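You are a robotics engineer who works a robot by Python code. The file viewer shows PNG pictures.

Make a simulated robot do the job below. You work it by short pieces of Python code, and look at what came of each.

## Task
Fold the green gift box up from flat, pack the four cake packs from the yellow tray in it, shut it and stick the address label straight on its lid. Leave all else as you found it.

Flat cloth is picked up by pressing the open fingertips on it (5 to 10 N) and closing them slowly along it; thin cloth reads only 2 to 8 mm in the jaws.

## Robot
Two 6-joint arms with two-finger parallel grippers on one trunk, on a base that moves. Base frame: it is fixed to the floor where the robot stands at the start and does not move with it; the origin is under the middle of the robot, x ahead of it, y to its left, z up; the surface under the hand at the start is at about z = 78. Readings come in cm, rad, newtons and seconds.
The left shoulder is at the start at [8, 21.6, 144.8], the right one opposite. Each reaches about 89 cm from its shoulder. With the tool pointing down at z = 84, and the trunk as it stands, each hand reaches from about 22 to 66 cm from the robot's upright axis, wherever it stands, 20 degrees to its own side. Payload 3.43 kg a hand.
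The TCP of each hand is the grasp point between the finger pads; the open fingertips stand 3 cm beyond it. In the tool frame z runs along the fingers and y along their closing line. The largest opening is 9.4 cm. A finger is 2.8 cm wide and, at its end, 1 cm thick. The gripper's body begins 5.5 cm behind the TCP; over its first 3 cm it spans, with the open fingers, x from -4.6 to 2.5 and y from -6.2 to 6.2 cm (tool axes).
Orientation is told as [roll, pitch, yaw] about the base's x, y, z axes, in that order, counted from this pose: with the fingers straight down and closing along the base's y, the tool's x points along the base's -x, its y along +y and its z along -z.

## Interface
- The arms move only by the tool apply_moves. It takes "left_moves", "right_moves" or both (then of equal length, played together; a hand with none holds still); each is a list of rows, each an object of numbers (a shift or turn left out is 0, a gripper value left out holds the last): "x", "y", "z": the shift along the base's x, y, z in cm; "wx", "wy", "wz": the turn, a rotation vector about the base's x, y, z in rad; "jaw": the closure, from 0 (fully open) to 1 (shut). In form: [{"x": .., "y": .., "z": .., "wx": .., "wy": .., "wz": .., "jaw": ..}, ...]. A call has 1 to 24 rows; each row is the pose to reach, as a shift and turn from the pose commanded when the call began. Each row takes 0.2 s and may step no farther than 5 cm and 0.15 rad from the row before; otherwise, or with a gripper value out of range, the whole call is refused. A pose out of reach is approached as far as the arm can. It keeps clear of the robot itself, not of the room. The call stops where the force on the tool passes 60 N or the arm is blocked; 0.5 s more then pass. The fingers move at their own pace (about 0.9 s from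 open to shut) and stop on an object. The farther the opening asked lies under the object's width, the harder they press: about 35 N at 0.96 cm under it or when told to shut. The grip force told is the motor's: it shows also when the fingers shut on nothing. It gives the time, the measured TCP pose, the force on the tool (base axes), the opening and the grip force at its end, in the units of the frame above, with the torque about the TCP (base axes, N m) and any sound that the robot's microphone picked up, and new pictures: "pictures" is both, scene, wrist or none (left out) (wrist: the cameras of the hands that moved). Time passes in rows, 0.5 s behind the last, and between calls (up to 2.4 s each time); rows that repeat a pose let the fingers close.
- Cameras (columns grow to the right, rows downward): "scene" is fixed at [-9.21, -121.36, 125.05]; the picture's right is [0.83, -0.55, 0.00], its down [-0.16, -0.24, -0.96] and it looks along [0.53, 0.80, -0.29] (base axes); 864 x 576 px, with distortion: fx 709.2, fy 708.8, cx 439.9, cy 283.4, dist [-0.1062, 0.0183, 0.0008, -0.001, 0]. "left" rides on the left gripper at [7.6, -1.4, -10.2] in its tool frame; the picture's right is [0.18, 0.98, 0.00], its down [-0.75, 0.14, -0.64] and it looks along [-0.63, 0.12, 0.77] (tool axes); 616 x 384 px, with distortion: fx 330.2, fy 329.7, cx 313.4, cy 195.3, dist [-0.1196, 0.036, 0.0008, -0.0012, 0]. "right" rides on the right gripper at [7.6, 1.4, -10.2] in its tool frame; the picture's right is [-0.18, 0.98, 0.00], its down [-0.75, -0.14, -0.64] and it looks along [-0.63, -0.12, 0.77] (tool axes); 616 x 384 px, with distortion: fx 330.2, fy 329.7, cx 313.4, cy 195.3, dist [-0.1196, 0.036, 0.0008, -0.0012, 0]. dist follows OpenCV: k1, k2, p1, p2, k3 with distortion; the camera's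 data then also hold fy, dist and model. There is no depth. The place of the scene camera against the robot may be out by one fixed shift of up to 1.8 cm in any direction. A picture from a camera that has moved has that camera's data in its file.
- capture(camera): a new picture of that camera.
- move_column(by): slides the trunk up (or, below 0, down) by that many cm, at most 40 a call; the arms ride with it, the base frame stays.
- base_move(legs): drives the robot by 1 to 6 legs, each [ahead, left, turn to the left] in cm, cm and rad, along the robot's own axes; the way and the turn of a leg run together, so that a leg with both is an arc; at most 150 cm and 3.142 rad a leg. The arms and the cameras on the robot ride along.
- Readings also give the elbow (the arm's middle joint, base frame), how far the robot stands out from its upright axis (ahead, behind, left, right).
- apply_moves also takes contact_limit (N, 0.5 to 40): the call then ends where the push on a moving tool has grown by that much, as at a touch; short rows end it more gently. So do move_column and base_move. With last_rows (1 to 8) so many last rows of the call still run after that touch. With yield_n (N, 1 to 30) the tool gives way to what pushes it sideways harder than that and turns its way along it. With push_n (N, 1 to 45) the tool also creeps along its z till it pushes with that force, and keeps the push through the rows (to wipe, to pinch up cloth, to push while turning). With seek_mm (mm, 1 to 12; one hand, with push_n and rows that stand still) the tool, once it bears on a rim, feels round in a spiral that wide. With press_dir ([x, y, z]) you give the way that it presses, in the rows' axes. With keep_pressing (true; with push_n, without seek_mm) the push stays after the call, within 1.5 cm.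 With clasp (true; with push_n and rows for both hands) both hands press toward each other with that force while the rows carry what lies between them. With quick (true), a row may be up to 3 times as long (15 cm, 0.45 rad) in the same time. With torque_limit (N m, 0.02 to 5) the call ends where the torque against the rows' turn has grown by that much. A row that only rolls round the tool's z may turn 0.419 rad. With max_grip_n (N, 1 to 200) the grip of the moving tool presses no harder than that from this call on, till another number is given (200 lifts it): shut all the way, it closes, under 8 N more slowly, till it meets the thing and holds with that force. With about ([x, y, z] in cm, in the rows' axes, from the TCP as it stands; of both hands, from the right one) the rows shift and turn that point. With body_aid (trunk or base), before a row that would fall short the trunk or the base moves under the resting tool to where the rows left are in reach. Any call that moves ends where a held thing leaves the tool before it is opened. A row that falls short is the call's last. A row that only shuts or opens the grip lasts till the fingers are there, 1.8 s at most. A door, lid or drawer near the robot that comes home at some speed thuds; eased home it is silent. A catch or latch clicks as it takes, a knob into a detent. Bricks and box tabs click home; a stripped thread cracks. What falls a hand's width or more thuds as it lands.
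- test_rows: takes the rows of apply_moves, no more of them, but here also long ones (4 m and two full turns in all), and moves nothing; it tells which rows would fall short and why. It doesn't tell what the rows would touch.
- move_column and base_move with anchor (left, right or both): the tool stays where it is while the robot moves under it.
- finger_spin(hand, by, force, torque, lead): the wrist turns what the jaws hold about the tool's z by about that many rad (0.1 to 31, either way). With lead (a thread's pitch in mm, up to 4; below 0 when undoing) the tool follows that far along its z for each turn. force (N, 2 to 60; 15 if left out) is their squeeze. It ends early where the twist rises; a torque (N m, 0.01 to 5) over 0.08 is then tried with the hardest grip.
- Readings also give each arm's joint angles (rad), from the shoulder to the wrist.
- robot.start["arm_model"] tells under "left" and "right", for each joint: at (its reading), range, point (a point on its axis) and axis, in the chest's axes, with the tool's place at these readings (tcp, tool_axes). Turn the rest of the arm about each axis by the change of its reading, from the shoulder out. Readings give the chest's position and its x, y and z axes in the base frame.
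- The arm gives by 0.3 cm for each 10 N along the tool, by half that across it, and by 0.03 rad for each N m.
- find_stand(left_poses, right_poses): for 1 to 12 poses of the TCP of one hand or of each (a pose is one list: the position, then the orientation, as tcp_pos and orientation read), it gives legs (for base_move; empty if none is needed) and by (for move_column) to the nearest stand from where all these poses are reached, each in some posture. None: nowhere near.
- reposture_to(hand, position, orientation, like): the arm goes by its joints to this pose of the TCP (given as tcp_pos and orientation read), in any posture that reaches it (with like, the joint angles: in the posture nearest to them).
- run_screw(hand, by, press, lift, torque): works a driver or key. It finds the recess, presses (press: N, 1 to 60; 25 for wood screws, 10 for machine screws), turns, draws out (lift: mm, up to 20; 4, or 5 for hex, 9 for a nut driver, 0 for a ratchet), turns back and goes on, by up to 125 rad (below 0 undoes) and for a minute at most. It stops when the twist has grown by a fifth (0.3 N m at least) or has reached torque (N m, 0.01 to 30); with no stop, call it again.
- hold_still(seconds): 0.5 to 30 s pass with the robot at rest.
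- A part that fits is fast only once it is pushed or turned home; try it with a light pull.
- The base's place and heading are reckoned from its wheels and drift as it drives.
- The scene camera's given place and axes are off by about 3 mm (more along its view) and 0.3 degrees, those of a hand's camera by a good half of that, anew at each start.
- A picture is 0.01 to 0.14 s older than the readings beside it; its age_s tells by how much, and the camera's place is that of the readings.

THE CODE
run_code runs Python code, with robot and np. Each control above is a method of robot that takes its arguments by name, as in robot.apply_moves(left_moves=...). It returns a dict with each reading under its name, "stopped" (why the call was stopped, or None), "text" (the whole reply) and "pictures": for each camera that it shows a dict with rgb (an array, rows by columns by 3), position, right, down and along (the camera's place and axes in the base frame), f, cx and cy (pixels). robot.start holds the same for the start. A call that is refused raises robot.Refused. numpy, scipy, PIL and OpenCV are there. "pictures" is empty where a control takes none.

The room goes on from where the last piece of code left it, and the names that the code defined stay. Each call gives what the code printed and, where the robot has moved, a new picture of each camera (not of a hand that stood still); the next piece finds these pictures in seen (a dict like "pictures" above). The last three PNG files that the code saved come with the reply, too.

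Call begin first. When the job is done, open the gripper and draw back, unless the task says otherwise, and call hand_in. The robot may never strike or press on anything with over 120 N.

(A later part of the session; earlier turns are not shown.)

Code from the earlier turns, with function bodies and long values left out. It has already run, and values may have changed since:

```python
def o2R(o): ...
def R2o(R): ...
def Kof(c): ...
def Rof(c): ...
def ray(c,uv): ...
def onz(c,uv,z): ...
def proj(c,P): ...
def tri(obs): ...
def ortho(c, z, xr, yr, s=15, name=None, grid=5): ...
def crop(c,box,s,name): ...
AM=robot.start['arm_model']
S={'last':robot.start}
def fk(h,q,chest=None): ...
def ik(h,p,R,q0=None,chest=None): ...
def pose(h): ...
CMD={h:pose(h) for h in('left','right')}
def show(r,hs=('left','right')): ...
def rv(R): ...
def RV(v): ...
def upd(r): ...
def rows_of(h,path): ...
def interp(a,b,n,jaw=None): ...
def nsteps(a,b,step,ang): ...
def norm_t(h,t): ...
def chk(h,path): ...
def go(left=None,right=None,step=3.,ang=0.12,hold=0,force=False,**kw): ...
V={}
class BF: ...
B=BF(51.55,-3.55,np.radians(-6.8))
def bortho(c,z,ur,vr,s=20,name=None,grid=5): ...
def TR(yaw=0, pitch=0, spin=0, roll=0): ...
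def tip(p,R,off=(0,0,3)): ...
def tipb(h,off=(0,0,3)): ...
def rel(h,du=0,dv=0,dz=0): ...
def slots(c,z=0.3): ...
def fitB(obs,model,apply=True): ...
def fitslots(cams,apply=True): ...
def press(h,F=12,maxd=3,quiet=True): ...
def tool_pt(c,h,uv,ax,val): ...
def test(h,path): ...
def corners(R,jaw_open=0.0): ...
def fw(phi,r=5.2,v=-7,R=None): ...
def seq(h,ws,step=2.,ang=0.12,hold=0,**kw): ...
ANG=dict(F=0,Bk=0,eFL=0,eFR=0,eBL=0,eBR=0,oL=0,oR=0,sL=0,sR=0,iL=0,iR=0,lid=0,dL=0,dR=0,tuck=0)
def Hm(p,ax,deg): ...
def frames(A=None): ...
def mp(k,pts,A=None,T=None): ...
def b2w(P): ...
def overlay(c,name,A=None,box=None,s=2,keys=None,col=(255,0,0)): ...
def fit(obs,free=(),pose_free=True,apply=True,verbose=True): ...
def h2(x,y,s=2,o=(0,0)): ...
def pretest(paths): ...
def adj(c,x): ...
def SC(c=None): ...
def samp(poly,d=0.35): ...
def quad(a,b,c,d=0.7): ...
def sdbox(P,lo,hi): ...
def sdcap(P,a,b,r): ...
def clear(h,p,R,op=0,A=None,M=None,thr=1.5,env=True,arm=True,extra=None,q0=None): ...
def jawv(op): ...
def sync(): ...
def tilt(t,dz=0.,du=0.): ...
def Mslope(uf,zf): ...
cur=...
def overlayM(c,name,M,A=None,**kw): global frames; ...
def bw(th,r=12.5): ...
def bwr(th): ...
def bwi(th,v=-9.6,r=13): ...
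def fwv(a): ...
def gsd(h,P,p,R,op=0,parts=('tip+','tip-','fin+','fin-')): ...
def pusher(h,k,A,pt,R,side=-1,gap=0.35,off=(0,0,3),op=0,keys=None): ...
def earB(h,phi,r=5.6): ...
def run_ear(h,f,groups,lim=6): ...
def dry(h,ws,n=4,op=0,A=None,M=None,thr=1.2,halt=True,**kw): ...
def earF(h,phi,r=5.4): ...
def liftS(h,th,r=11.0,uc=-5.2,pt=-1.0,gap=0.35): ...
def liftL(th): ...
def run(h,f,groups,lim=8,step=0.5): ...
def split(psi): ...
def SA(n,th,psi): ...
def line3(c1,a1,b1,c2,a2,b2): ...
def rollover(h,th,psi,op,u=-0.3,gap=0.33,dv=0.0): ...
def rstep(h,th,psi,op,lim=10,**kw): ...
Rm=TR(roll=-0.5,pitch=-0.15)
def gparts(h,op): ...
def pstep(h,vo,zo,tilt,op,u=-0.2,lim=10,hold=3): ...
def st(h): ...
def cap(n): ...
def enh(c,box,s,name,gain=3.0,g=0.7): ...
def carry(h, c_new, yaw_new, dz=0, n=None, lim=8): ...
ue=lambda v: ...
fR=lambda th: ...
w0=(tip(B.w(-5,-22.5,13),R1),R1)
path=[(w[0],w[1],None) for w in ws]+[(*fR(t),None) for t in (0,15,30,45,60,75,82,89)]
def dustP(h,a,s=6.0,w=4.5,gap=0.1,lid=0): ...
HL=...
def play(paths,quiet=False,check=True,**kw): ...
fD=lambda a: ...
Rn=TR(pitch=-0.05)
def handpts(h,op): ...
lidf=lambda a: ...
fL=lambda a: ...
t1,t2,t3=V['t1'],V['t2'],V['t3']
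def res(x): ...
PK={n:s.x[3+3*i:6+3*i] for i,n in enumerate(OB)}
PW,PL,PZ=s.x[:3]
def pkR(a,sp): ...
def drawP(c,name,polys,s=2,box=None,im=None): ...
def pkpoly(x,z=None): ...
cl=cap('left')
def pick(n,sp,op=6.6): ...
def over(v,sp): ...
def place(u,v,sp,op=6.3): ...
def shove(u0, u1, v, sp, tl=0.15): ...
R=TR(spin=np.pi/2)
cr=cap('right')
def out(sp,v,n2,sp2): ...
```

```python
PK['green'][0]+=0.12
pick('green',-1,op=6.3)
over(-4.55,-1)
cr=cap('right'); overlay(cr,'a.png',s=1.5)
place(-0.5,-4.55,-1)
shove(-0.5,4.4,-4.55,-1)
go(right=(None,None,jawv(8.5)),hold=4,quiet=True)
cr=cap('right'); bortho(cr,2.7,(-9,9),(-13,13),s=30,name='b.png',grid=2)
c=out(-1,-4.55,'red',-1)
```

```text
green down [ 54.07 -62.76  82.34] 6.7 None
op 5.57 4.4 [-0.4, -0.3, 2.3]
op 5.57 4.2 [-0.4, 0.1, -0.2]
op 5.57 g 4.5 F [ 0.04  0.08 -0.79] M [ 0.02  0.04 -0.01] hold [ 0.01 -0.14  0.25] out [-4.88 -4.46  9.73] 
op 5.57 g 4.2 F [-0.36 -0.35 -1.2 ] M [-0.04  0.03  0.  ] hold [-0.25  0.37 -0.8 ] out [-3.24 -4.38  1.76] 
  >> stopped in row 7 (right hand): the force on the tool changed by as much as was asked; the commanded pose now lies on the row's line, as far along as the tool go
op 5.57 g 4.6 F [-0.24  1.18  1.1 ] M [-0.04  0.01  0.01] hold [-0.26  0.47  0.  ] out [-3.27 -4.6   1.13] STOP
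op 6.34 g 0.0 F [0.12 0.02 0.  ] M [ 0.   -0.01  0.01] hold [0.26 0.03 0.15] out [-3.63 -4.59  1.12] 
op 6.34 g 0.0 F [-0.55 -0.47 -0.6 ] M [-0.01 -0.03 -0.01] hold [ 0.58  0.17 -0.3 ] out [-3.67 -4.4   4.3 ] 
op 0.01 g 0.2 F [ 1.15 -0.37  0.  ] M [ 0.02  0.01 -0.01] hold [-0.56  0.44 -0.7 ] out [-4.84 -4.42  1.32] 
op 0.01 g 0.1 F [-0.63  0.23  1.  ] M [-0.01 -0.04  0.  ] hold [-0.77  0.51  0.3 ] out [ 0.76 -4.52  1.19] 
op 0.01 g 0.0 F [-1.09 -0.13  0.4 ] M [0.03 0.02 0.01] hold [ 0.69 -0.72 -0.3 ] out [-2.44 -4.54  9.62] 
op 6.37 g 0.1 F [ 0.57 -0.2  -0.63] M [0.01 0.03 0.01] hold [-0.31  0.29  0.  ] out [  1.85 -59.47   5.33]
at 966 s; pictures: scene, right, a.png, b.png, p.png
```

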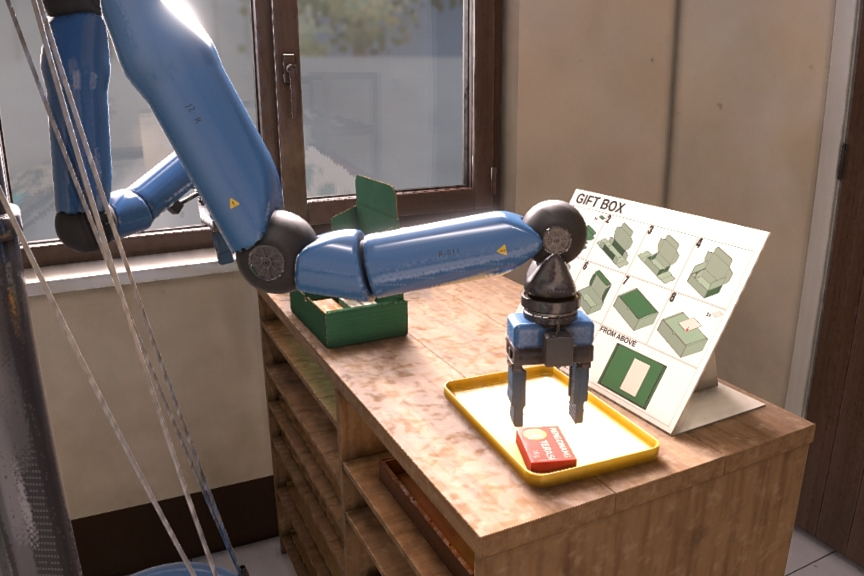

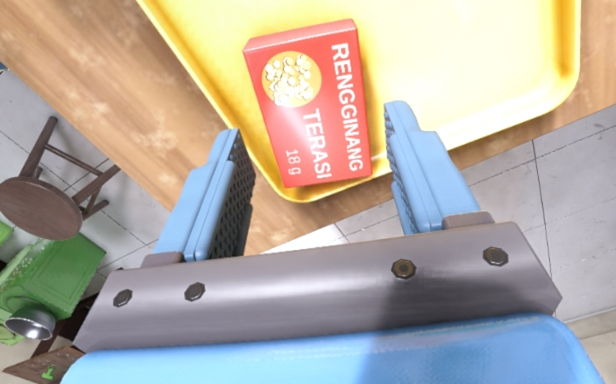

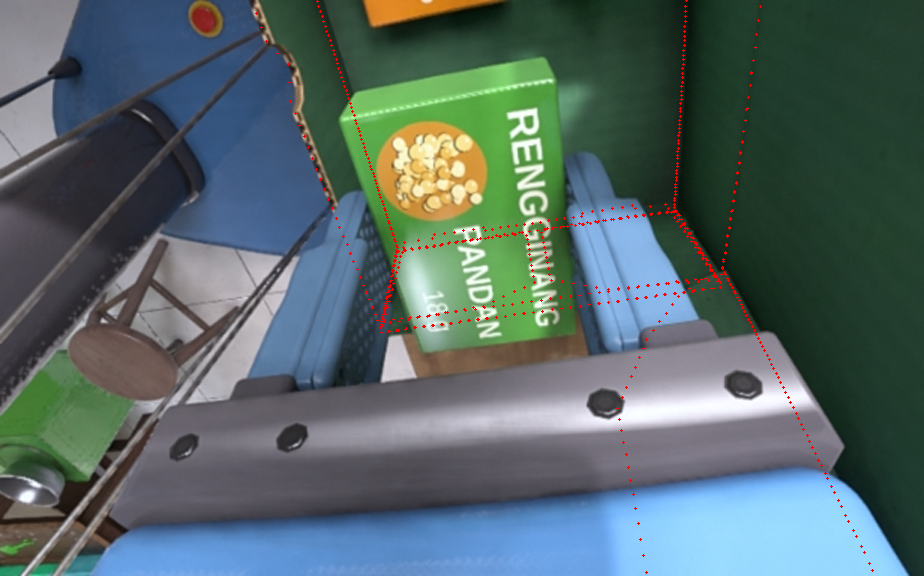

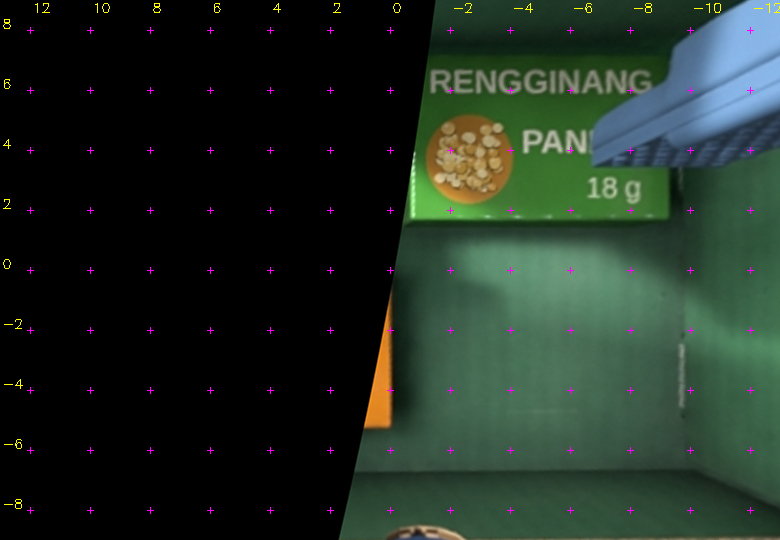

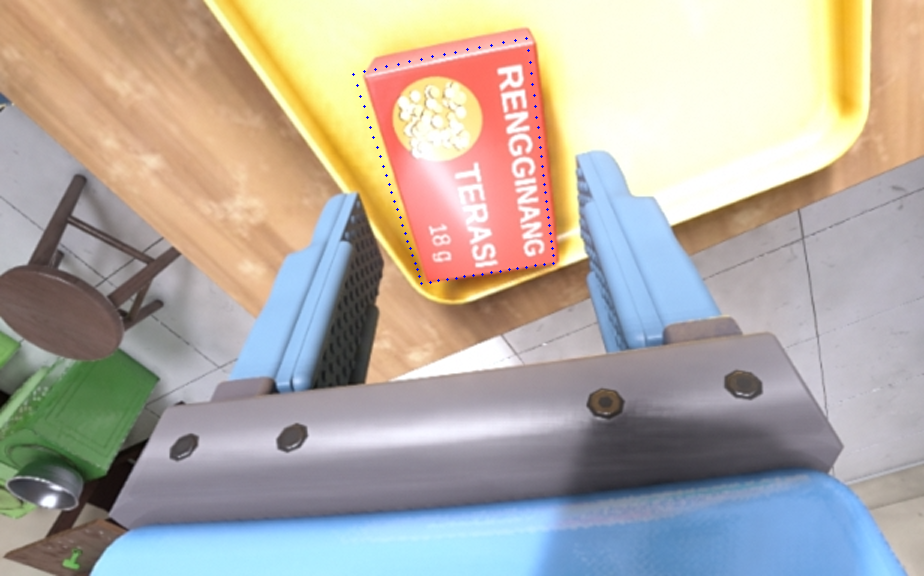

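```python
V['t4']=c
# rim line (outer edge) points in t4 (1.5x px) and in t3/t1
P4=[h2(215,15,1.5),h2(290,127,1.5),h2(412,285,1.5)]
P3=[h2(850,10),h2(836,190),h2(820,340)]
for z in (79.4,79.8,80.2,80.6):
    a=onz(c,np.array(P4),z)[:,:2]; b=onz(t3,np.array(P3),z)[:,:2]
    print(z,a.round(1).tolist(),b.round(1).tolist(),(a@[np.cos(-0.17),np.sin(-0.17)]).round(2),(b@[np.cos(-0.17),np.sin(-0.17)]).round(2))
print(np.array([onz(c,np.array([h2(*p,1.5)]),PZ)[0] for p in [(364,75),(535,42),(557,262),(426,282)]]).round(2))
im=ortho(c,79.9,(37,51),(-71,-55),s=55,name='b.png',grid=1)
```

```text
79.4 [[41.7, -54.3], [40.6, -58.4], [39.1, -66.7]] [[41.2, -55.2], [42.6, -48.4], [44.3, -40.9]] [50.24 49.9  49.84] [49.95 50.19 50.55]
79.8 [[41.8, -54.3], [40.8, -58.4], [39.4, -66.5]] [[41.3, -55.3], [42.7, -48.6], [44.3, -41.2]] [50.44 50.1  50.04] [50.07 50.3  50.65]
80.2 [[42.0, -54.4], [41.0, -58.3], [39.6, -66.3]] [[41.4, -55.4], [42.8, -48.8], [44.4, -41.5]] [50.63 50.31 50.25] [50.18 50.41 50.75]
80.6 [[42.2, -54.5], [41.2, -58.3], [39.9, -66.0]] [[41.5, -55.5], [42.8, -49.0], [44.4, -41.8]] [50.83 50.51 50.46] [50.3  50.52 50.86]
[[ 44.56 -58.65  80.97]
 [ 49.27 -61.11  80.97]
 [ 45.41 -68.51  80.97]
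 [ 40.64 -66.07  80.97]]
at 966 s; pictures: b.png
```

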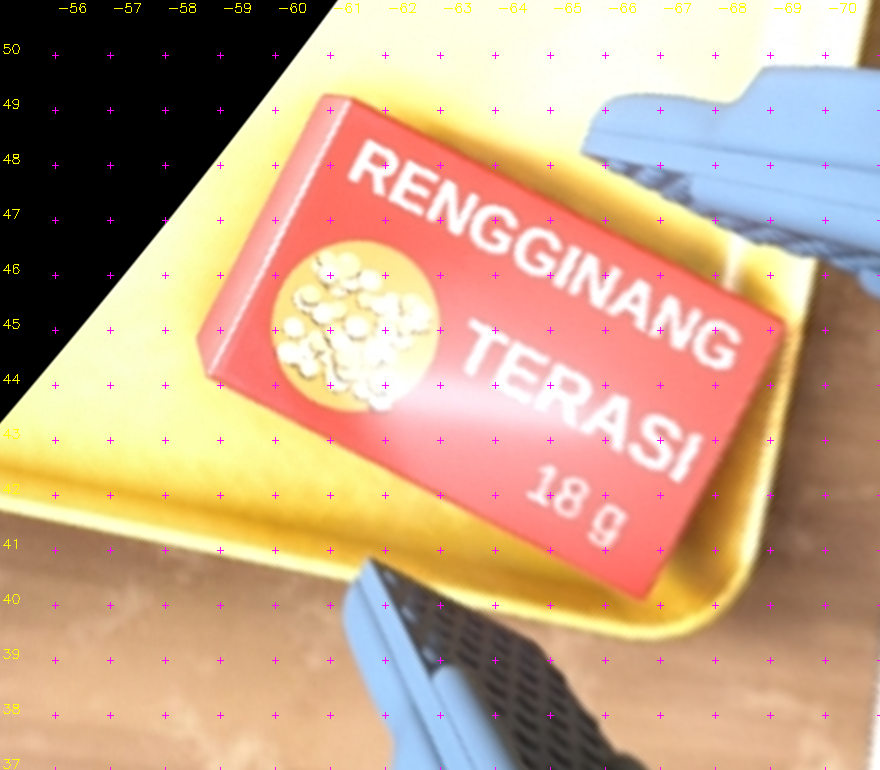

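```python
PK['red']=np.array([44.92+0.466,-63.55+0.885,-0.485])
go(right=(None,None,jawv(6.15)),hold=3,quiet=True,max_grip_n=20)
pick('red',-1,op=6.15)
over(-3.7,-1)
cr=cap('right'); overlay(cr,'a.png',s=1.5)
place(-2.6,-3.7,-1,op=6.0)
R=TR(spin=-np.pi/2)
seq('right',[(tip(B.w(-2.5,-3.7,9.6),R),R)],step=1.2,quiet=True,hold=1,contact_limit=4)
R=TR(pitch=-0.05)
seq('right',[(tip(B.w(-4,0,9.8),TR(spin=-np.pi/2)),None,jawv(9.2)),(tip(B.w(-2.5,0,11.5),R),R)],quiet=True,hold=3,max_grip_n=20)
cr=cap('right'); bortho(cr,2.7,(-9,9),(-13,13),s=30,name='b.png',grid=2); V['packed']=cr
```

```text
red down [ 45.4  -62.61  82.27] 6.59 None
op 5.51 6.4 [0.2, 0.4, 0.3]
op 5.51 6.8 [-0.8, 0.3, -1.4]
op 5.51 g 6.7 F [ 0.4  -0.09 -0.45] M [-0.03  0.03  0.03] hold [ 0.2  -0.08  0.09] out [-5.   -3.72  9.7 ] 
op 5.51 g 6.6 F [ 0.42 -0.96 -0.4 ] M [-0.01  0.01  0.02] hold [-0.36  0.46  0.6 ] out [-5.39 -3.55  1.67] 
  >> stopped in row 7 (right hand): the force on the tool changed by as much as was asked; the commanded pose now lies on the row's line, as far along as the tool go
op 5.51 g 6.8 F [ 0.32 -0.97  1.  ] M [ 0.02 -0.02 -0.02] hold [ 0.2   0.02 -0.8 ] out [-5.37 -3.4   1.18] STOP
op 6.03 g 0.1 F [0.19 0.08 0.33] M [-0.03 -0.02  0.  ] hold [ 0.02 -0.07 -0.25] out [-5.7  -3.54  1.11] 
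op 6.03 g 0.0 F [-0.36  0.46 -0.5 ] M [-0.    0.02  0.01] hold [ 0.58 -0.64  0.  ] out [-5.51 -3.8   4.08]
at 997 s; pictures: scene, right, a.png, b.png
```

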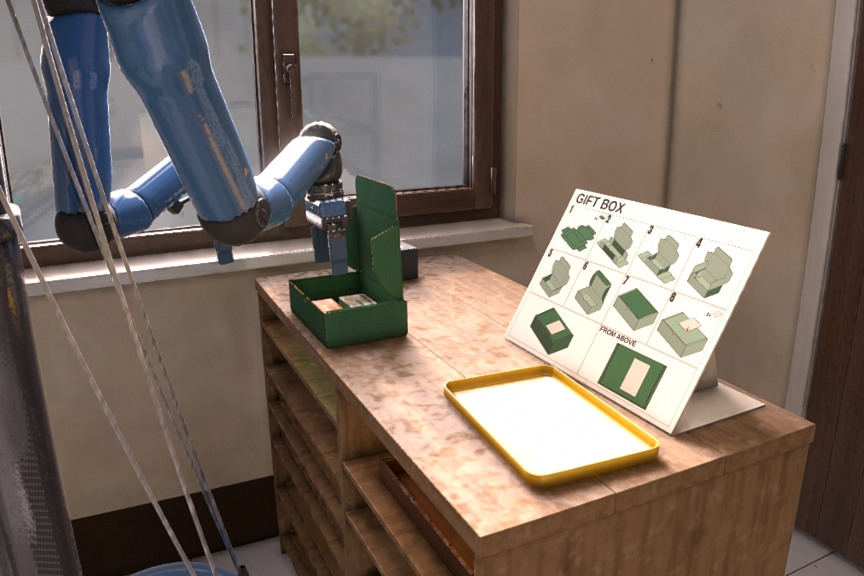

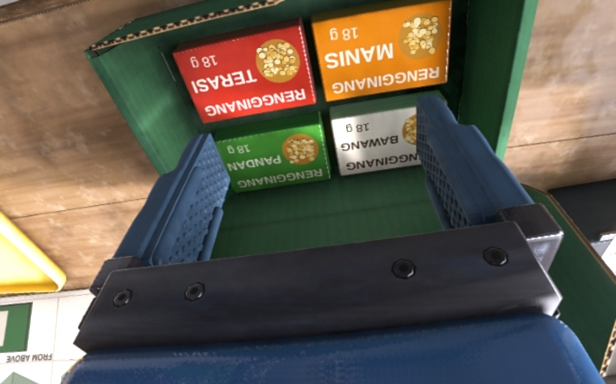

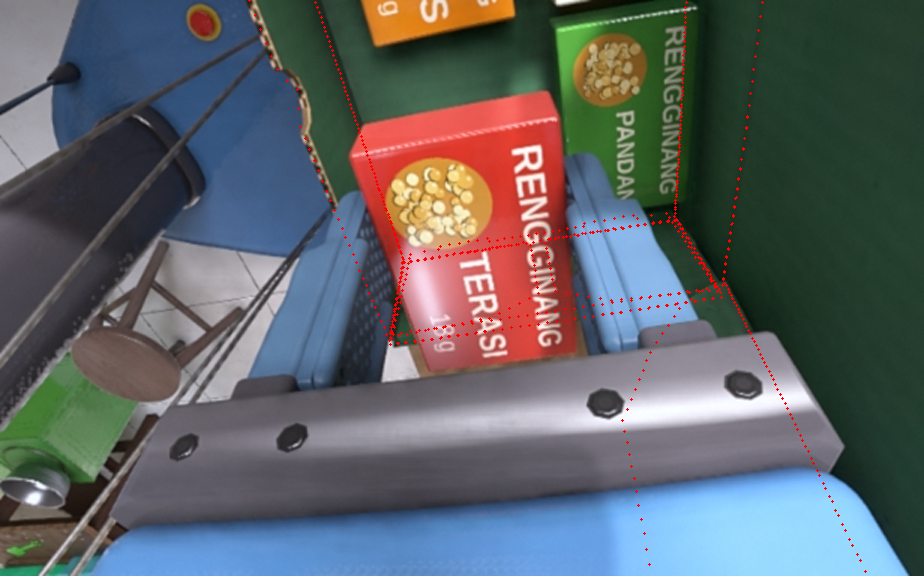

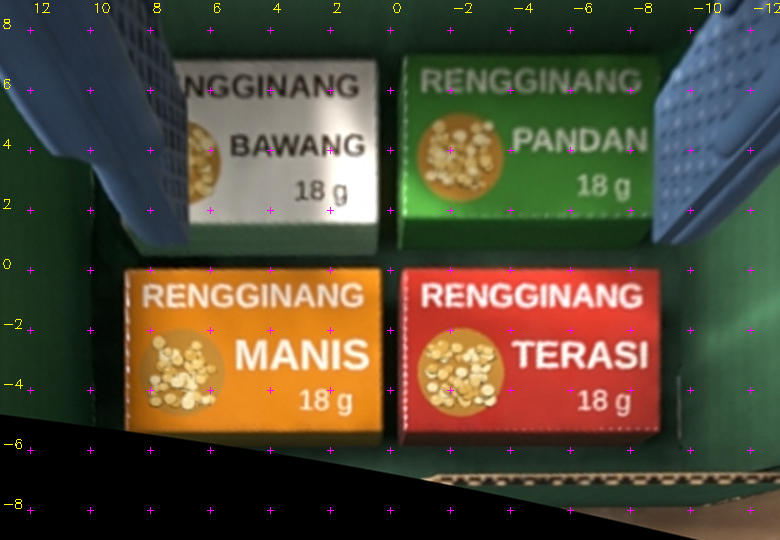

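```python
R=TR(pitch=-0.15)
ws=[(tip(B.w(-7,0,11),R),R),(tip(B.w(-8,-26,10.5),R),R,jawv(3))]
dry('right',ws,n=5,op=9); seq('right',ws,quiet=True,hold=1)
r=upd(robot.move_column(by=5)); r=upd(robot.base_move(legs=[[-1.5,13.5,0]])); r=upd(robot.hold_still(seconds=0.7)); sync(); print(r['robot x, y, heading'],r['chest position'],tipb('left'),tipb('right'))
cr=cap('right');overlay(cr,'a.png');cs=SC();overlay(cs,'c.png',box=(240,160,480,400),s=4)
```

```text
[-2.14, -0.61, -0.001] [-1.91, -0.52, 142.91] [-20.93  36.14  13.95] [-11.03 -12.9   15.32]
at 1005 s; pictures: scene, right, left, a.png, c.png
```

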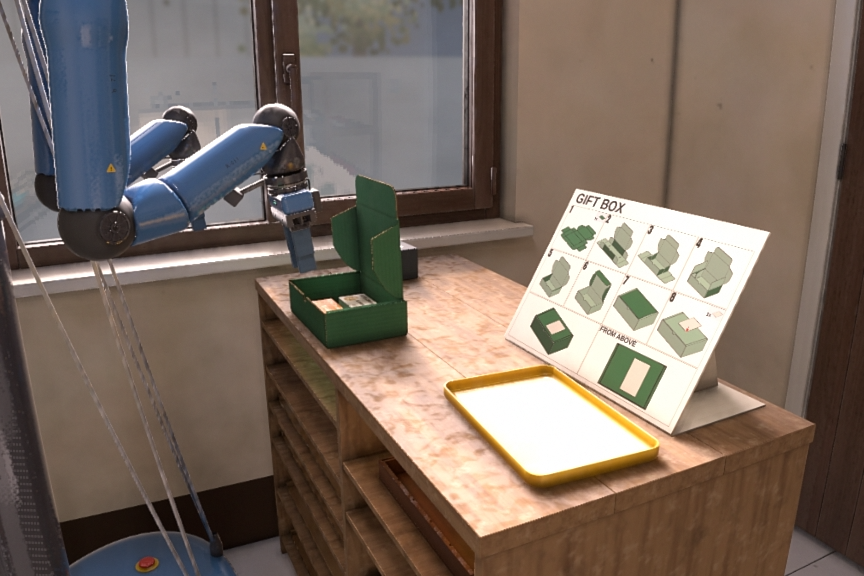

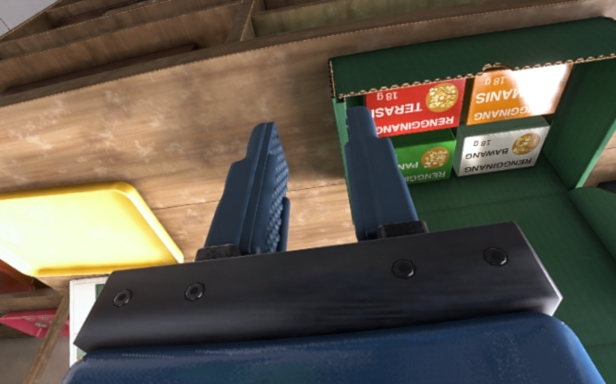

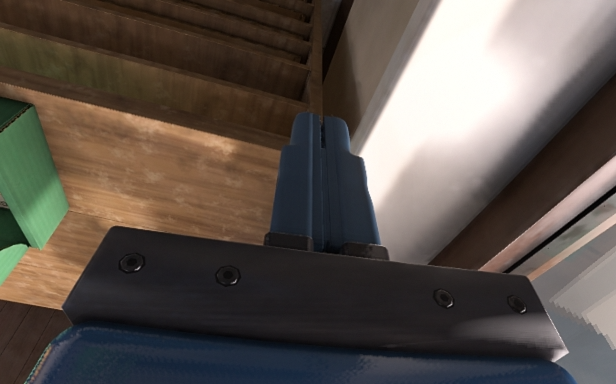

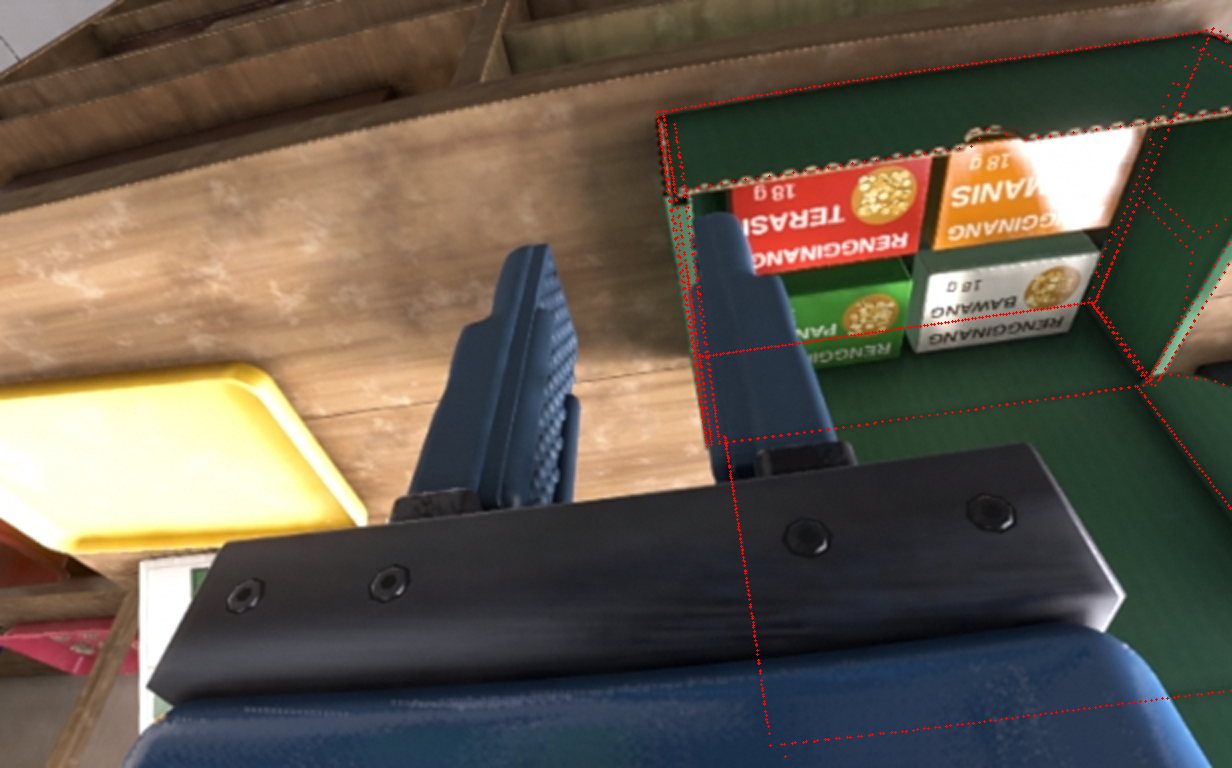

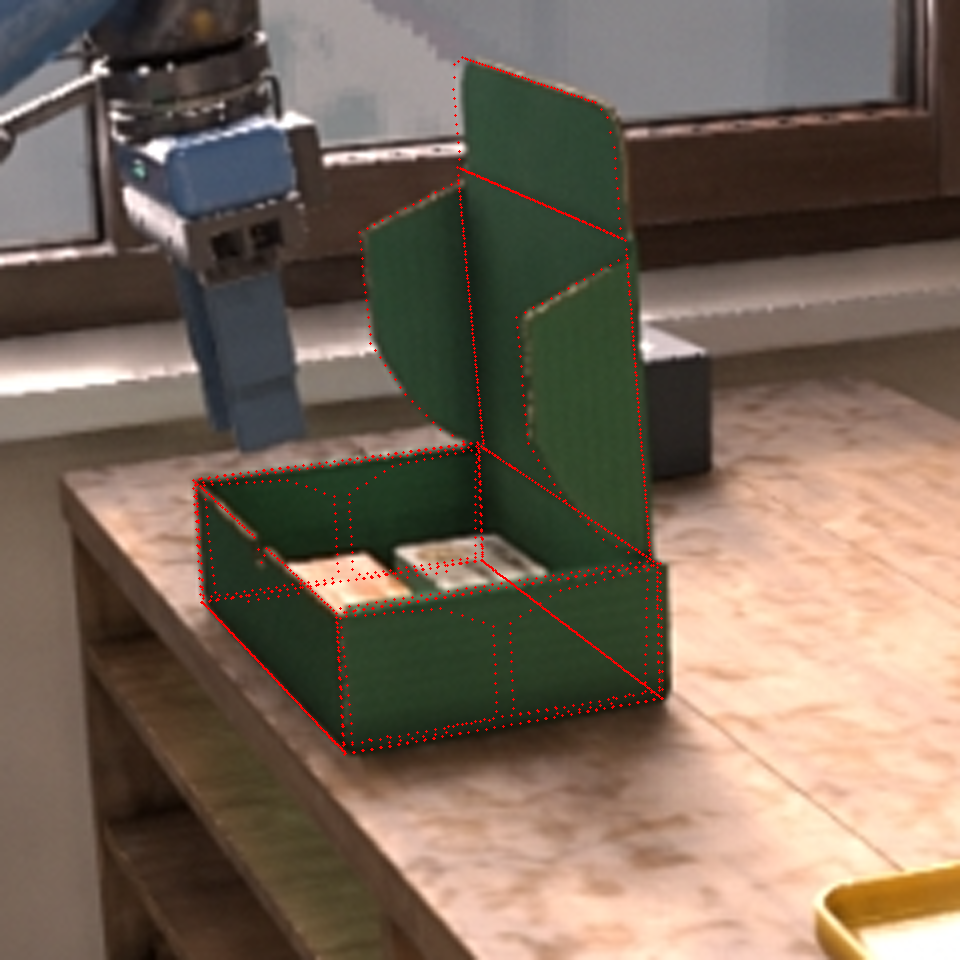

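```python
def mkR(z,x):
    z=np.array(z,float);z/=np.linalg.norm(z);x=np.array(x,float);x-=z*(x@z);x/=np.linalg.norm(x)
    return B.R@np.c_[x,np.cross(z,x),z]
ANG['lid']=3.0
a=np.radians(82); RH=mkR([0,-np.sin(a),-np.cos(a)],[0,0,1])
pH=lambda z,v=11.5,u=0.5: tip(B.w(u,v,z),RH,(-1.35,0,3))
def tuckP(tau,cam=1,gam=40,lid=3.0,w=2.2,v=-1.0,back=0):
    T=frames({'lid':lid,'tuck':tau}); Rt=T['tuck'][:3,:3]; d=Rt[:,0]; g=np.radians(gam)
    z=-np.cos(g)*d+np.sin(g)*np.array([0,1,0]); x=cam*(np.sin(g)*d+np.cos(g)*np.array([0,1,0]))
    R=mkR(z,x); c=b2w(mp('tuck',[(29.2+w,v)],T=T))[0]
    return tip(c,R)-R[:,2]*back,R
for ch in (136,):
    chest=np.array(S['last']['chest position']);chest[2]=ch
    q,e=ik('left',pH(6.85),RH,np.array([0.2,0.5,0,0.9,1.4,-1.6,1.0]),chest); print('hold',q.round(2),round(e,2))
    for cam in (1,-1):
        q=np.array([0,0.3,0,1.6,0.7,-1.8,cam*1.5])
        for tau in (0,25,50,75,100):
            p,R=tuckP(tau,cam); q,e=ik('right',p,R,q,chest); print(ch,cam,tau,q.round(2),round(e,2),clear('right',p,R,0.75,{'tuck':tau},thr=1.5,arm=False))
print(clear('left',pH(6.85),RH,8.4,thr=2.5,arm=False))
print(np.array(AM['right']['range']).round(2).tolist())
```

```text
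hold [ 0.23  0.45  0.    0.73  1.3  -1.83  1.12] 0.0
136 1 0 [-0.06  0.4   0.    1.81  0.72 -1.91  2.08] 0.0 {'lid': (1.39, 'tip+'), 'tuck': (0.12, 'fin+')}
136 1 25 [-0.1   0.17  0.    2.07  0.58 -1.6   1.82] 0.0 {'lid': (1.39, 'tip+'), 'tuck': (0.12, 'fin+')}
136 1 50 [-0.15 -0.07  0.    2.15  0.53 -1.12  1.5 ] 0.0 {'lid': (1.39, 'tip+'), 'tuck': (0.12, 'fin-')}
136 1 75 [-0.19 -0.23  0.    2.04  0.81 -0.57  0.91] 0.0 {'lid': (1.39, 'tip+'), 'tuck': (0.12, 'fin-')}
136 1 100 [-0.18 -0.23  0.    1.77  2.04 -0.46 -0.59] 0.0 {'lid': (1.09, 'tip-'), 'tuck': (0.12, 'fin+'), 'dR': (0.66, 'bump')}
136 -1 0 [-0.06  0.4   0.    1.81  0.72 -1.91 -1.06] 0.0 {'lid': (1.39, 'tip-'), 'tuck': (0.12, 'fin-')}
136 -1 25 [-0.1   0.17  0.    2.07  0.58 -1.6  -1.32] 0.0 {'lid': (1.39, 'tip-'), 'tuck': (0.12, 'fin-')}
136 -1 50 [-0.15 -0.07  0.    2.16  0.53 -1.12 -1.64] 0.0 {'lid': (1.39, 'tip-'), 'tuck': (0.12, 'fin+')}
136 -1 75 [-0.19 -0.23  0.    2.04  0.81 -0.57 -2.23] 0.0 {'lid': (1.39, 'tip-'), 'tuck': (0.12, 'fin+')}
136 -1 100 [-0.22 -0.25  0.    1.92  1.34 -0.34 -3.  ] 3.48 {'lid': (1.09, 'tip+'), 'tuck': (0.12, 'fin-')}
{'Bk': (1.97, 'tip-'), 'lid': (1.81, 'tip-'), 'eFL': (0.7, 'tip+'), 'eBL': (0.62, 'tip-'), 'oL': (0.27, 'tip+'), 'sL': (0.22, 'tip-'), 'iL': (0.37, 'tip-'), 'dL': (0.23, 'tip-')}
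[[-1.87, 1.87], [-1.15, 2.16], [0.0, 0.0], [0.42, 2.57], [-2.86, 2.86], [-2.01, 2.01], [-3.0, 3.0]]
at 1005 s; pictures: none, as the robot has not moved
```

```python
a=np.radians(85); RH=mkR([0,-np.sin(a),-np.cos(a)],[0,0,1])
R=TR(pitch=-0.1)
go(left=(tip(B.w(-6,25,17),R),R,jawv(8.4)),right=(tip(B.w(-5,-18,21),R),R,jawv(4)),quiet=True,hold=1,max_grip_n=24)
r=upd(robot.move_column(by=-7)); r=upd(robot.hold_still(seconds=0.5)); sync(); print(r['chest position'],tipb('left'),tipb('right'))
Rm=TR(spin=-np.pi/2)
ws=[(tip(B.w(-3,21,10),Rm),Rm),(pH(10,16),RH),(pH(8.3,13),RH),(pH(7.6,11.55),RH)]
dry('left',ws,n=5,op=8.4,thr=1.5,halt=False)
path=[];cur=CMD['left']
for w in ws: w=norm_t('left',w); path+=interp(cur,w,4); cur=w
print(chk('left',path)[1][::2].round(2)); test('left',[(p[0],p[1],None) for p in path])
```

```text
Traceback (most recent call last):
  File "code154", line 3, in <module>
    go(left=(tip(B.w(-6,25,17),R),R,jawv(8.4)),right=(tip(B.w(-5,-18,21),R),R,jawv(4)),quiet=True,hold=1,max_grip_n=24)
    ~~^^^^^^^^^^^^^^^^^^^^^^^^^^^^^^^^^^^^^^^^^^^^^^^^^^^^^^^^^^^^^^^^^^^^^^^^^^^^^^^^^^^^^^^^^^^^^^^^^^^^^^^^^^^^^^^^^
  File "code4", line 56, in go
    if e>0.3 and not force: raise RuntimeError('unreachable %s %.2f %s'%(h,e,qs[-1]))
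                            ^^^^^^^^^^^^^^^^^^^^^^^^^^^^^^^^^^^^^^^^^^^^^^^^^^^^^^^^^
RuntimeError: unreachable right 1.57 [-0.08 -0.04  0.    2.21 -0.02 -2.01  0.18]
at 1005 s; pictures: none, as the robot has not moved
```

```python
R=TR(pitch=-0.1); R2=TR(pitch=-0.45)
go(left=(tip(B.w(-6,25,17),R),R,jawv(8.4)),right=(tip(B.w(-3,-18,20),R2),R2,jawv(4)),quiet=True,hold=1,max_grip_n=24)
r=upd(robot.move_column(by=-7)); r=upd(robot.hold_still(seconds=0.5)); sync(); print(r['chest position'],tipb('left'),tipb('right'))
Rm=TR(spin=-np.pi/2)
ws=[(tip(B.w(-3,21,10),Rm),Rm),(pH(10,16),RH),(pH(8.3,13),RH),(pH(7.6,11.55),RH)]
dry('left',ws,n=5,op=8.4,thr=1.5,halt=False)
def mkpath(h,ws,n=4):
    path=[];cur=CMD[h]
    for w in ws: w=norm_t(h,w); path+=interp(cur,w,n); cur=w
    return [(p[0],p[1],None) for p in path]
path=mkpath('left',ws)
print(chk('left',path)[1][::2].round(2)); test('left',path)
```

```text
[-1.98, -0.51, 135.85] [-6.13 25.15  9.81] [ -2.88 -18.13  13.14]
    [-3. 21. 10.] {'IK': 0.3}
    [-3.49 20.29  9.98] {'IK': 6.1}
    [-3.53 19.12 10.39] {'IK': 4.7}
    [-2.83 17.77 10.96] {'IK': 5.3}
    [-1.39 16.59 11.36] {'IK': 3.4}
    [ 0.5  12.3   9.36] {'dL': (1.29, 'tip-')}
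    [ 0.5  12.01  9.22] {'oL': (1.29, 'tip+'), 'sL': (1.29, 'tip+'), 'dL': (0.99, 'tip-')}
    [ 0.5  11.72  9.08] {'oL': (1.12, 'tip+'), 'sL': (1.12, 'tip+'), 'iL': (1.29, 'tip+'), 'dL': (0.71, 'tip-')}
    [ 0.5  11.43  8.94] {'eFL': (1.44, 'tip+'), 'eBL': (1.36, 'tip-'), 'oL': (1.0, 'tip+'), 'sL': (0.98, 'tip+'), 'iL': (1.04, 'tip+'), 'dL': (0.42, 'tip-')}
[[ 0.04  0.1   0.    1.95  0.03 -1.97 -0.54]
 [-0.02  0.16  0.    1.87  0.02 -2.01 -1.26]
 [-0.03  0.85  0.    0.46  0.11 -2.01 -1.07]
 [ 0.21  0.73  0.    0.42  0.93 -2.01  0.33]
 [ 0.3   0.48  0.    0.74  1.33 -1.93  1.16]
 [ 0.28  0.47  0.    0.72  1.34 -1.9   1.14]
 [ 0.25  0.47  0.    0.71  1.34 -1.88  1.12]
 [ 0.24  0.47  0.    0.7   1.34 -1.86  1.12]]
left hand would fall short: row 4, 5, 6, 7, 8, 9, 10, 11, 12, 13, 14, 15, 16 (row 4: joint 5 at its end (1 is at the shoulder); short by 0.3 cm and 0.07 rad; another posture of the arm reaches the last pose; with body_aid the robot looks for a place from which the rows are in reach)
at 1009 s; pictures: scene, right, left
```

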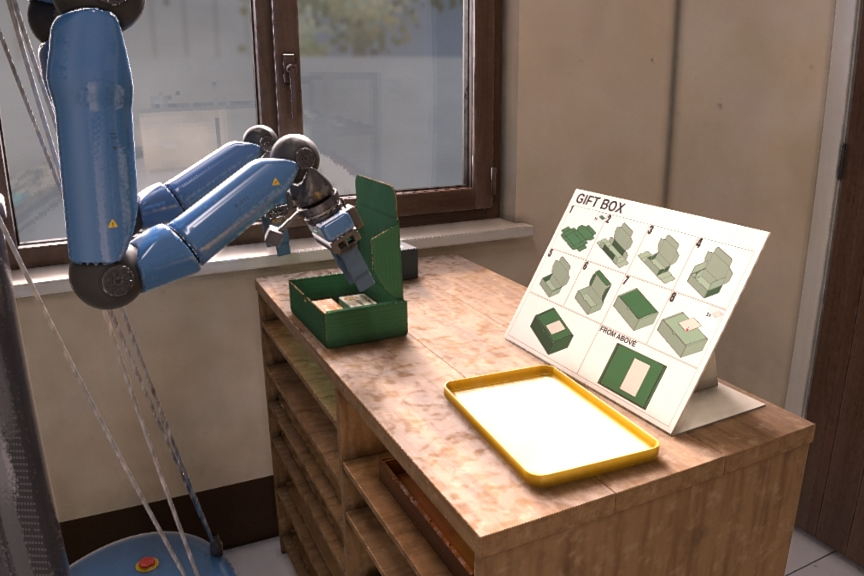

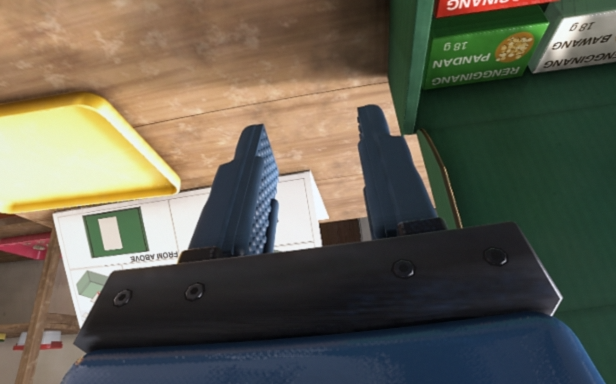

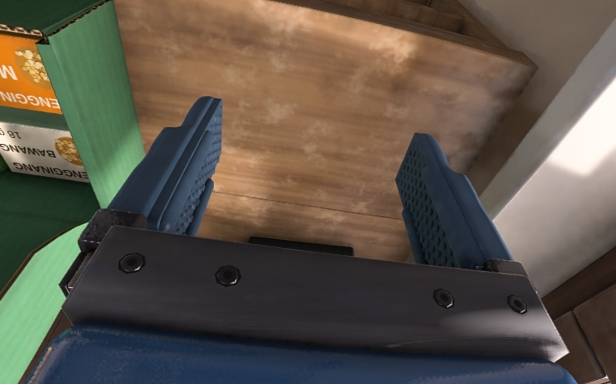

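```python
Rm0=TR(pitch=-0.35,spin=-0.8); Rm=TR(pitch=-0.45,roll=-0.7,spin=-np.pi/2)
ws=[(tip(B.w(-6,21,9.5),Rm0),Rm0),(tip(B.w(-3,16.5,10.5),Rm),Rm),(pH(8.6,13.5),RH),(pH(7.6,11.6),RH)]
dry('left',ws,n=5,op=8.4,thr=1.0,halt=True)
path=mkpath('left',ws); print(chk('left',path)[1][::2].round(2)); test('left',path)
seq('left',ws[:3],quiet=True,hold=1,contact_limit=6); st('left')
seq('left',ws[3:],step=0.5,quiet=True,hold=2,contact_limit=3); print(tipb('left',(-1.35,0,3)))
cl=cap('left');overlay(cl,'a.png')
```

```text
[-0.75 15.19 10.6 ] {'IK': 3.1}
    [-0.13 14.48 10.62] {'IK': 12.8}
    [ 0.24 13.86 10.43] {'IK': 22.4}
    [ 0.5  11.86  9.14] {'dL': (0.84, 'tip-')}
    [ 0.5  11.48  8.94] {'oL': (0.99, 'tip+'), 'sL': (0.98, 'tip+'), 'dL': (0.47, 'tip-')}
Traceback (most recent call last):
  File "code156", line 3, in <module>
    dry('left',ws,n=5,op=8.4,thr=1.0,halt=True)
    ~~~^^^^^^^^^^^^^^^^^^^^^^^^^^^^^^^^^^^^^^^^
  File "code67", line 13, in dry
    if bad and halt: raise RuntimeError('dry run: too close')
                     ^^^^^^^^^^^^^^^^^^^^^^^^^^^^^^^^^^^^^^^^
RuntimeError: dry run: too close
at 1009 s; pictures: none, as the robot has not moved
```

```python
def jpath(h,p,R,n=10,q0=None,qg=None,start=None):
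    s=CMD[h] if start is None else start
    qa,_=ik(h,s[0],s[1],q0); qb,e=ik(h,p,R,qa if qg is None else np.array(qg,float)); assert e<0.2,(e,qb)
    out=[fk(h,qa+(qb-qa)*t)[:2] for t in np.linspace(0,1,n+1)[1:-1]]+[(p,R)]
    return out,qb
w1,q1=jpath('left',pH(9.5,13.3,-2.5),RH,qg=[0.25,0.4,0,0.8,1.3,-1.85,1.1])
ws=w1+[(pH(8.2,12.5),RH),(pH(7.6,11.6),RH)]
print([B.b(w[0]+w[1]@[0,0,3]).round(1).tolist() for w in ws],q1.round(2))
dry('left',ws,n=2,op=8.4,thr=1.0,halt=True)
test('left',mkpath('left',ws,2))
seq('left',ws[:-1],quiet=True,hold=1,contact_limit=6); st('left')
seq('left',ws[-1:],step=0.5,quiet=True,hold=2,contact_limit=3); print(tipb('left',(-1.35,0,3)))
cl=cap('left');overlay(cl,'a.png')
```

```text
[[-5.8, 23.1, 7.9], [-5.6, 21.1, 6.4], [-5.5, 19.2, 5.4], [-5.4, 17.4, 5.0], [-5.3, 15.8, 5.1], [-5.0, 14.5, 5.6], [-4.6, 13.5, 6.5], [-4.1, 12.9, 7.7], [-3.4, 12.8, 9.2], [-2.5, 13.2, 10.8], [0.5, 12.4, 9.5], [0.5, 11.5, 8.9]] [ 0.29  0.33  0.    0.97  1.37 -1.94  1.25]
    [-5.16 15.1   5.31] {'oL': (0.94, 'tip-'), 'sL': (0.94, 'tip-')}
    [-5.03 14.45  5.57] {'oL': (0.79, 'tip-'), 'sL': (0.79, 'tip-')}
    [-4.85 13.96  6.02] {'oL': (0.81, 'tip-'), 'sL': (0.81, 'tip-')}
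    [-4.65 13.48  6.48] {'oL': (0.84, 'tip-'), 'sL': (0.84, 'tip-')}
    [ 0.5  11.93  9.24] {'dL': (0.92, 'tip-')}
    [ 0.5  11.48  8.94] {'oL': (0.99, 'tip+'), 'sL': (0.98, 'tip+'), 'dL': (0.47, 'tip-')}
every row is in reach
op 8.42 g 0.0 F [-0.31  0.06  0.6 ] M [-0.01 -0.02  0.  ] hold [-0.96 -0.42  0.6 ] out [-3.62 12.3   9.55] 
[ 0.62 11.65  7.55]
at 1018 s; pictures: scene, left, a.png
```

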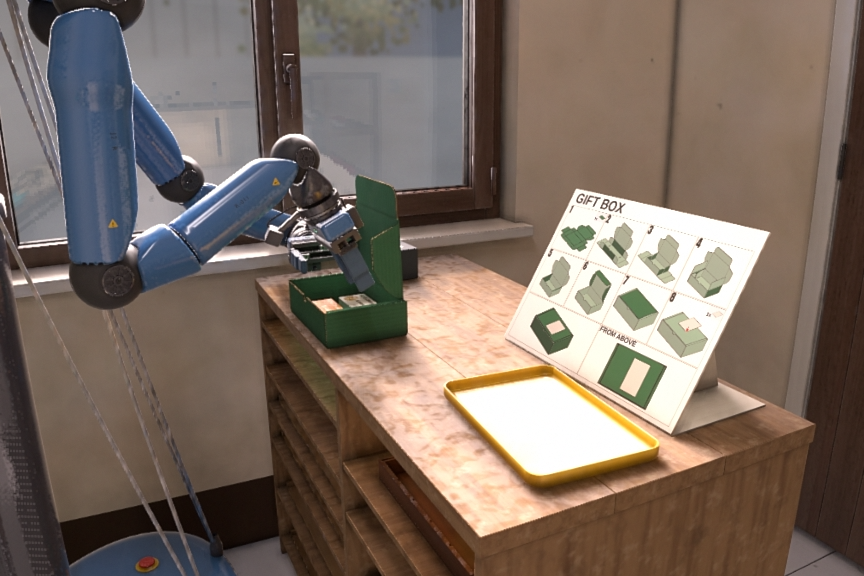

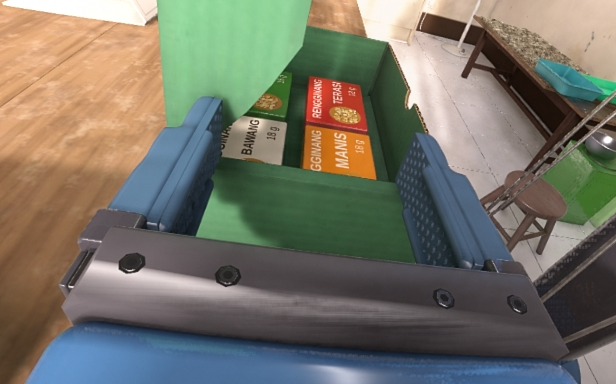

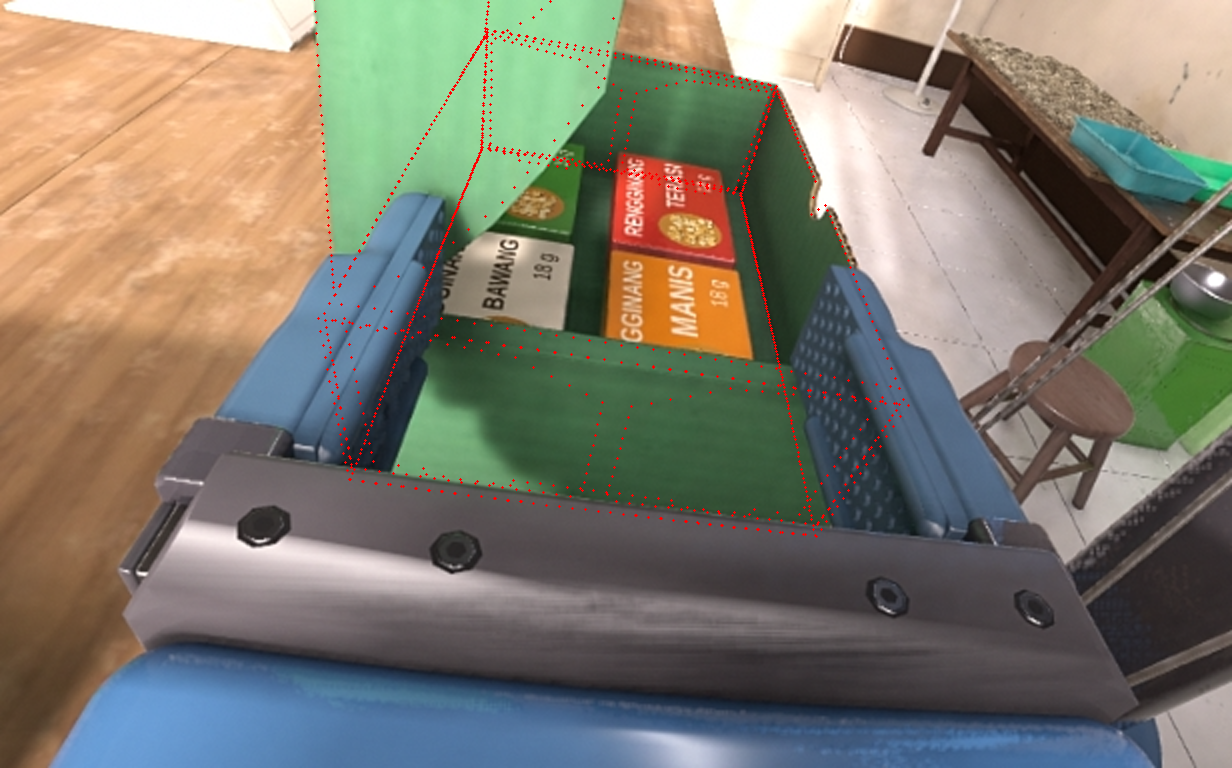

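```python
seq('left',[(pH(7.4,11.4),RH)],step=0.3,quiet=True,hold=1,contact_limit=3)
press('left',17); print(tipb('left',(-1.35,0,3)),S['last']['left_moment'])
HL=handpts('left',8.4)
fT=lambda tau,**k: tuckP(tau,1,gam=45,v=1.0,**k)
p,R=fT(0,back=6.5)
Rn=TR(pitch=-0.45,roll=0.5)
w0=(tip(B.w(-3,-14,22),Rn),Rn)
w1,q1=jpath('right',p+B.R@[-3,0,0],R,qg=[-0.06,0.4,0,1.8,0.72,-1.9,2.08],start=w0,q0=ik('right',*w0)[0])
wsT=[w0]+w1+[(p,R),fT(0)]
print([B.b(w[0]+w[1]@[0,0,3]).round(1).tolist() for w in wsT],q1.round(2))
dry('right',wsT,n=2,op=4,thr=1.5,halt=False,extra={'hold':HL})
test('right',[(w[0],w[1],None) for w in wsT]+[(*fT(t),None) for t in (20,40,60,70,80,90,100)])
print(chk('right',wsT+[fT(t) for t in range(10,101,10)])[1][-12:].round(2))
print(clear('right',*fT(100),0.75,{'tuck':100},thr=2.5,extra={'hold':HL}))
```

```text
Traceback (most recent call last):
  File "code158", line 2, in <module>
    press('left',17); print(tipb('left',(-1.35,0,3)),S['last']['left_moment'])
    ~~~~~^^^^^^^^^^^
  File "code14", line 25, in press
    r=go(**{h:(CMD[h][0]+[0,0,-maxd],)},step=0.2,contact_limit=2.5,quiet=True)
  File "code4", line 56, in go
    if e>0.3 and not force: raise RuntimeError('unreachable %s %.2f %s'%(h,e,qs[-1]))
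                            ^^^^^^^^^^^^^^^^^^^^^^^^^^^^^^^^^^^^^^^^^^^^^^^^^^^^^^^^^
RuntimeError: unreachable left 0.47 [ 0.23  0.56  0.    0.42  1.29 -1.79  0.93]
at 1019 s; pictures: scene
```

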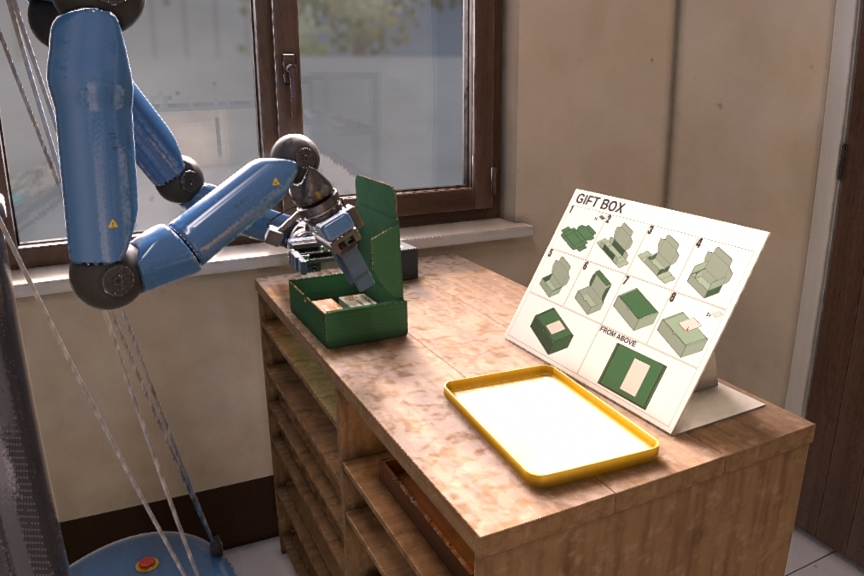

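```python
press('left',17,maxd=1.2); print(tipb('left',(-1.35,0,3)),S['last']['left_moment'],S['last']['left_joint angles'])
HL=handpts('left',8.4)
fT=lambda tau,**k: tuckP(tau,1,gam=45,v=1.0,**k)
p,R=fT(0,back=6.5)
Rn=TR(pitch=-0.45,roll=0.5)
w0=(tip(B.w(-3,-14,22),Rn),Rn)
w1,q1=jpath('right',p+B.R@[-3,0,0],R,qg=[-0.06,0.4,0,1.8,0.72,-1.9,2.08],start=w0,q0=ik('right',*w0)[0])
wsT=[w0]+w1+[(p,R),fT(0)]
print([B.b(w[0]+w[1]@[0,0,3]).round(1).tolist() for w in wsT],q1.round(2))
dry('right',wsT,n=2,op=4,thr=1.5,halt=False,extra={'hold':HL})
test('right',[(w[0],w[1],None) for w in wsT]+[(*fT(t),None) for t in (20,40,60,70,80,90,100)])
print(chk('right',wsT+[fT(t) for t in range(10,101,10)])[1][-12:].round(2))
print(clear('right',*fT(100),0.75,{'tuck':100},thr=2.5,extra={'hold':HL}))
```

```text
>> stopped in row 5 (left hand): the force on the tool changed by as much as was asked; the commanded pose now lies on the row's line, as far along as the tool got
touch left [ 0.56 11.39  8.18]
  >> heard: click, click
F [0.5, 1.4, 11.2]
[ 0.48 11.57  6.7 ] [-0.27, 0.17, 0.0] [0.23, 0.499, 0.0, 0.597, 1.333, -1.843, 1.049]
[[-3.0, -14.0, 22.0], [-2.1, -12.9, 22.3], [-1.3, -11.9, 22.6], [-0.5, -10.8, 23.1], [0.2, -9.8, 23.6], [0.9, -8.7, 24.2], [1.5, -7.7, 24.9], [2.1, -6.6, 25.7], [2.6, -5.6, 26.5], [3.1, -4.6, 27.4], [3.5, -3.6, 28.4], [6.5, -3.6, 28.4], [6.7, 1.0, 23.8]] [ 0.02  0.37  0.    1.98  0.88 -2.    2.18]
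    [ 2.08 -6.63 25.67] {'tuck': (1.32, 'tip+')}
    [ 2.34 -6.12 26.09] {'tuck': (1.02, 'tip+')}
    [ 2.61 -5.6  26.51] {'tuck': (0.74, 'tip+')}
    [ 2.84 -5.1  26.96] {'tuck': (0.51, 'tip+')}
    [ 3.08 -4.59 27.41] {'tuck': (0.3, 'tip+')}
    [ 3.29 -4.1  27.9 ] {'tuck': (0.13, 'tip+')}
    [ 3.51 -3.6  28.39] {'tuck': (0.1, 'tip+')}
    [ 5.01 -3.6  28.39] {'tuck': (0.5, 'tip+')}
    [ 6.75  1.   23.8 ] {'tuck': (-0.4, 'bump')}
every row is in reach
[[ 0.03  0.43  0.    1.87  0.87 -1.98  2.14]
 [-0.07  0.39  0.    1.77  0.79 -1.83  2.08]
 [-0.09  0.31  0.    1.89  0.73 -1.73  1.98]
 [-0.1   0.22  0.    1.98  0.68 -1.61  1.86]
 [-0.12  0.13  0.    2.05  0.64 -1.46  1.74]
 [-0.14  0.04  0.    2.09  0.62 -1.29  1.6 ]
 [-0.16 -0.05  0.    2.1   0.63 -1.1   1.44]
 [-0.17 -0.12  0.    2.08  0.69 -0.9   1.25]
 [-0.18 -0.17  0.    2.03  0.82 -0.71  0.99]
 [-0.19 -0.2   0.    1.96  1.07 -0.55  0.61]
 [-0.19 -0.2   0.    1.86  1.49 -0.48  0.08]
 [-0.19 -0.18  0.    1.74  1.92 -0.52 -0.48]]
{'lid': (1.0, 'tip-'), 'tuck': (-0.4, 'bump'), 'dR': (1.24, 'bump')}
at 1021 s; pictures: scene, left
```

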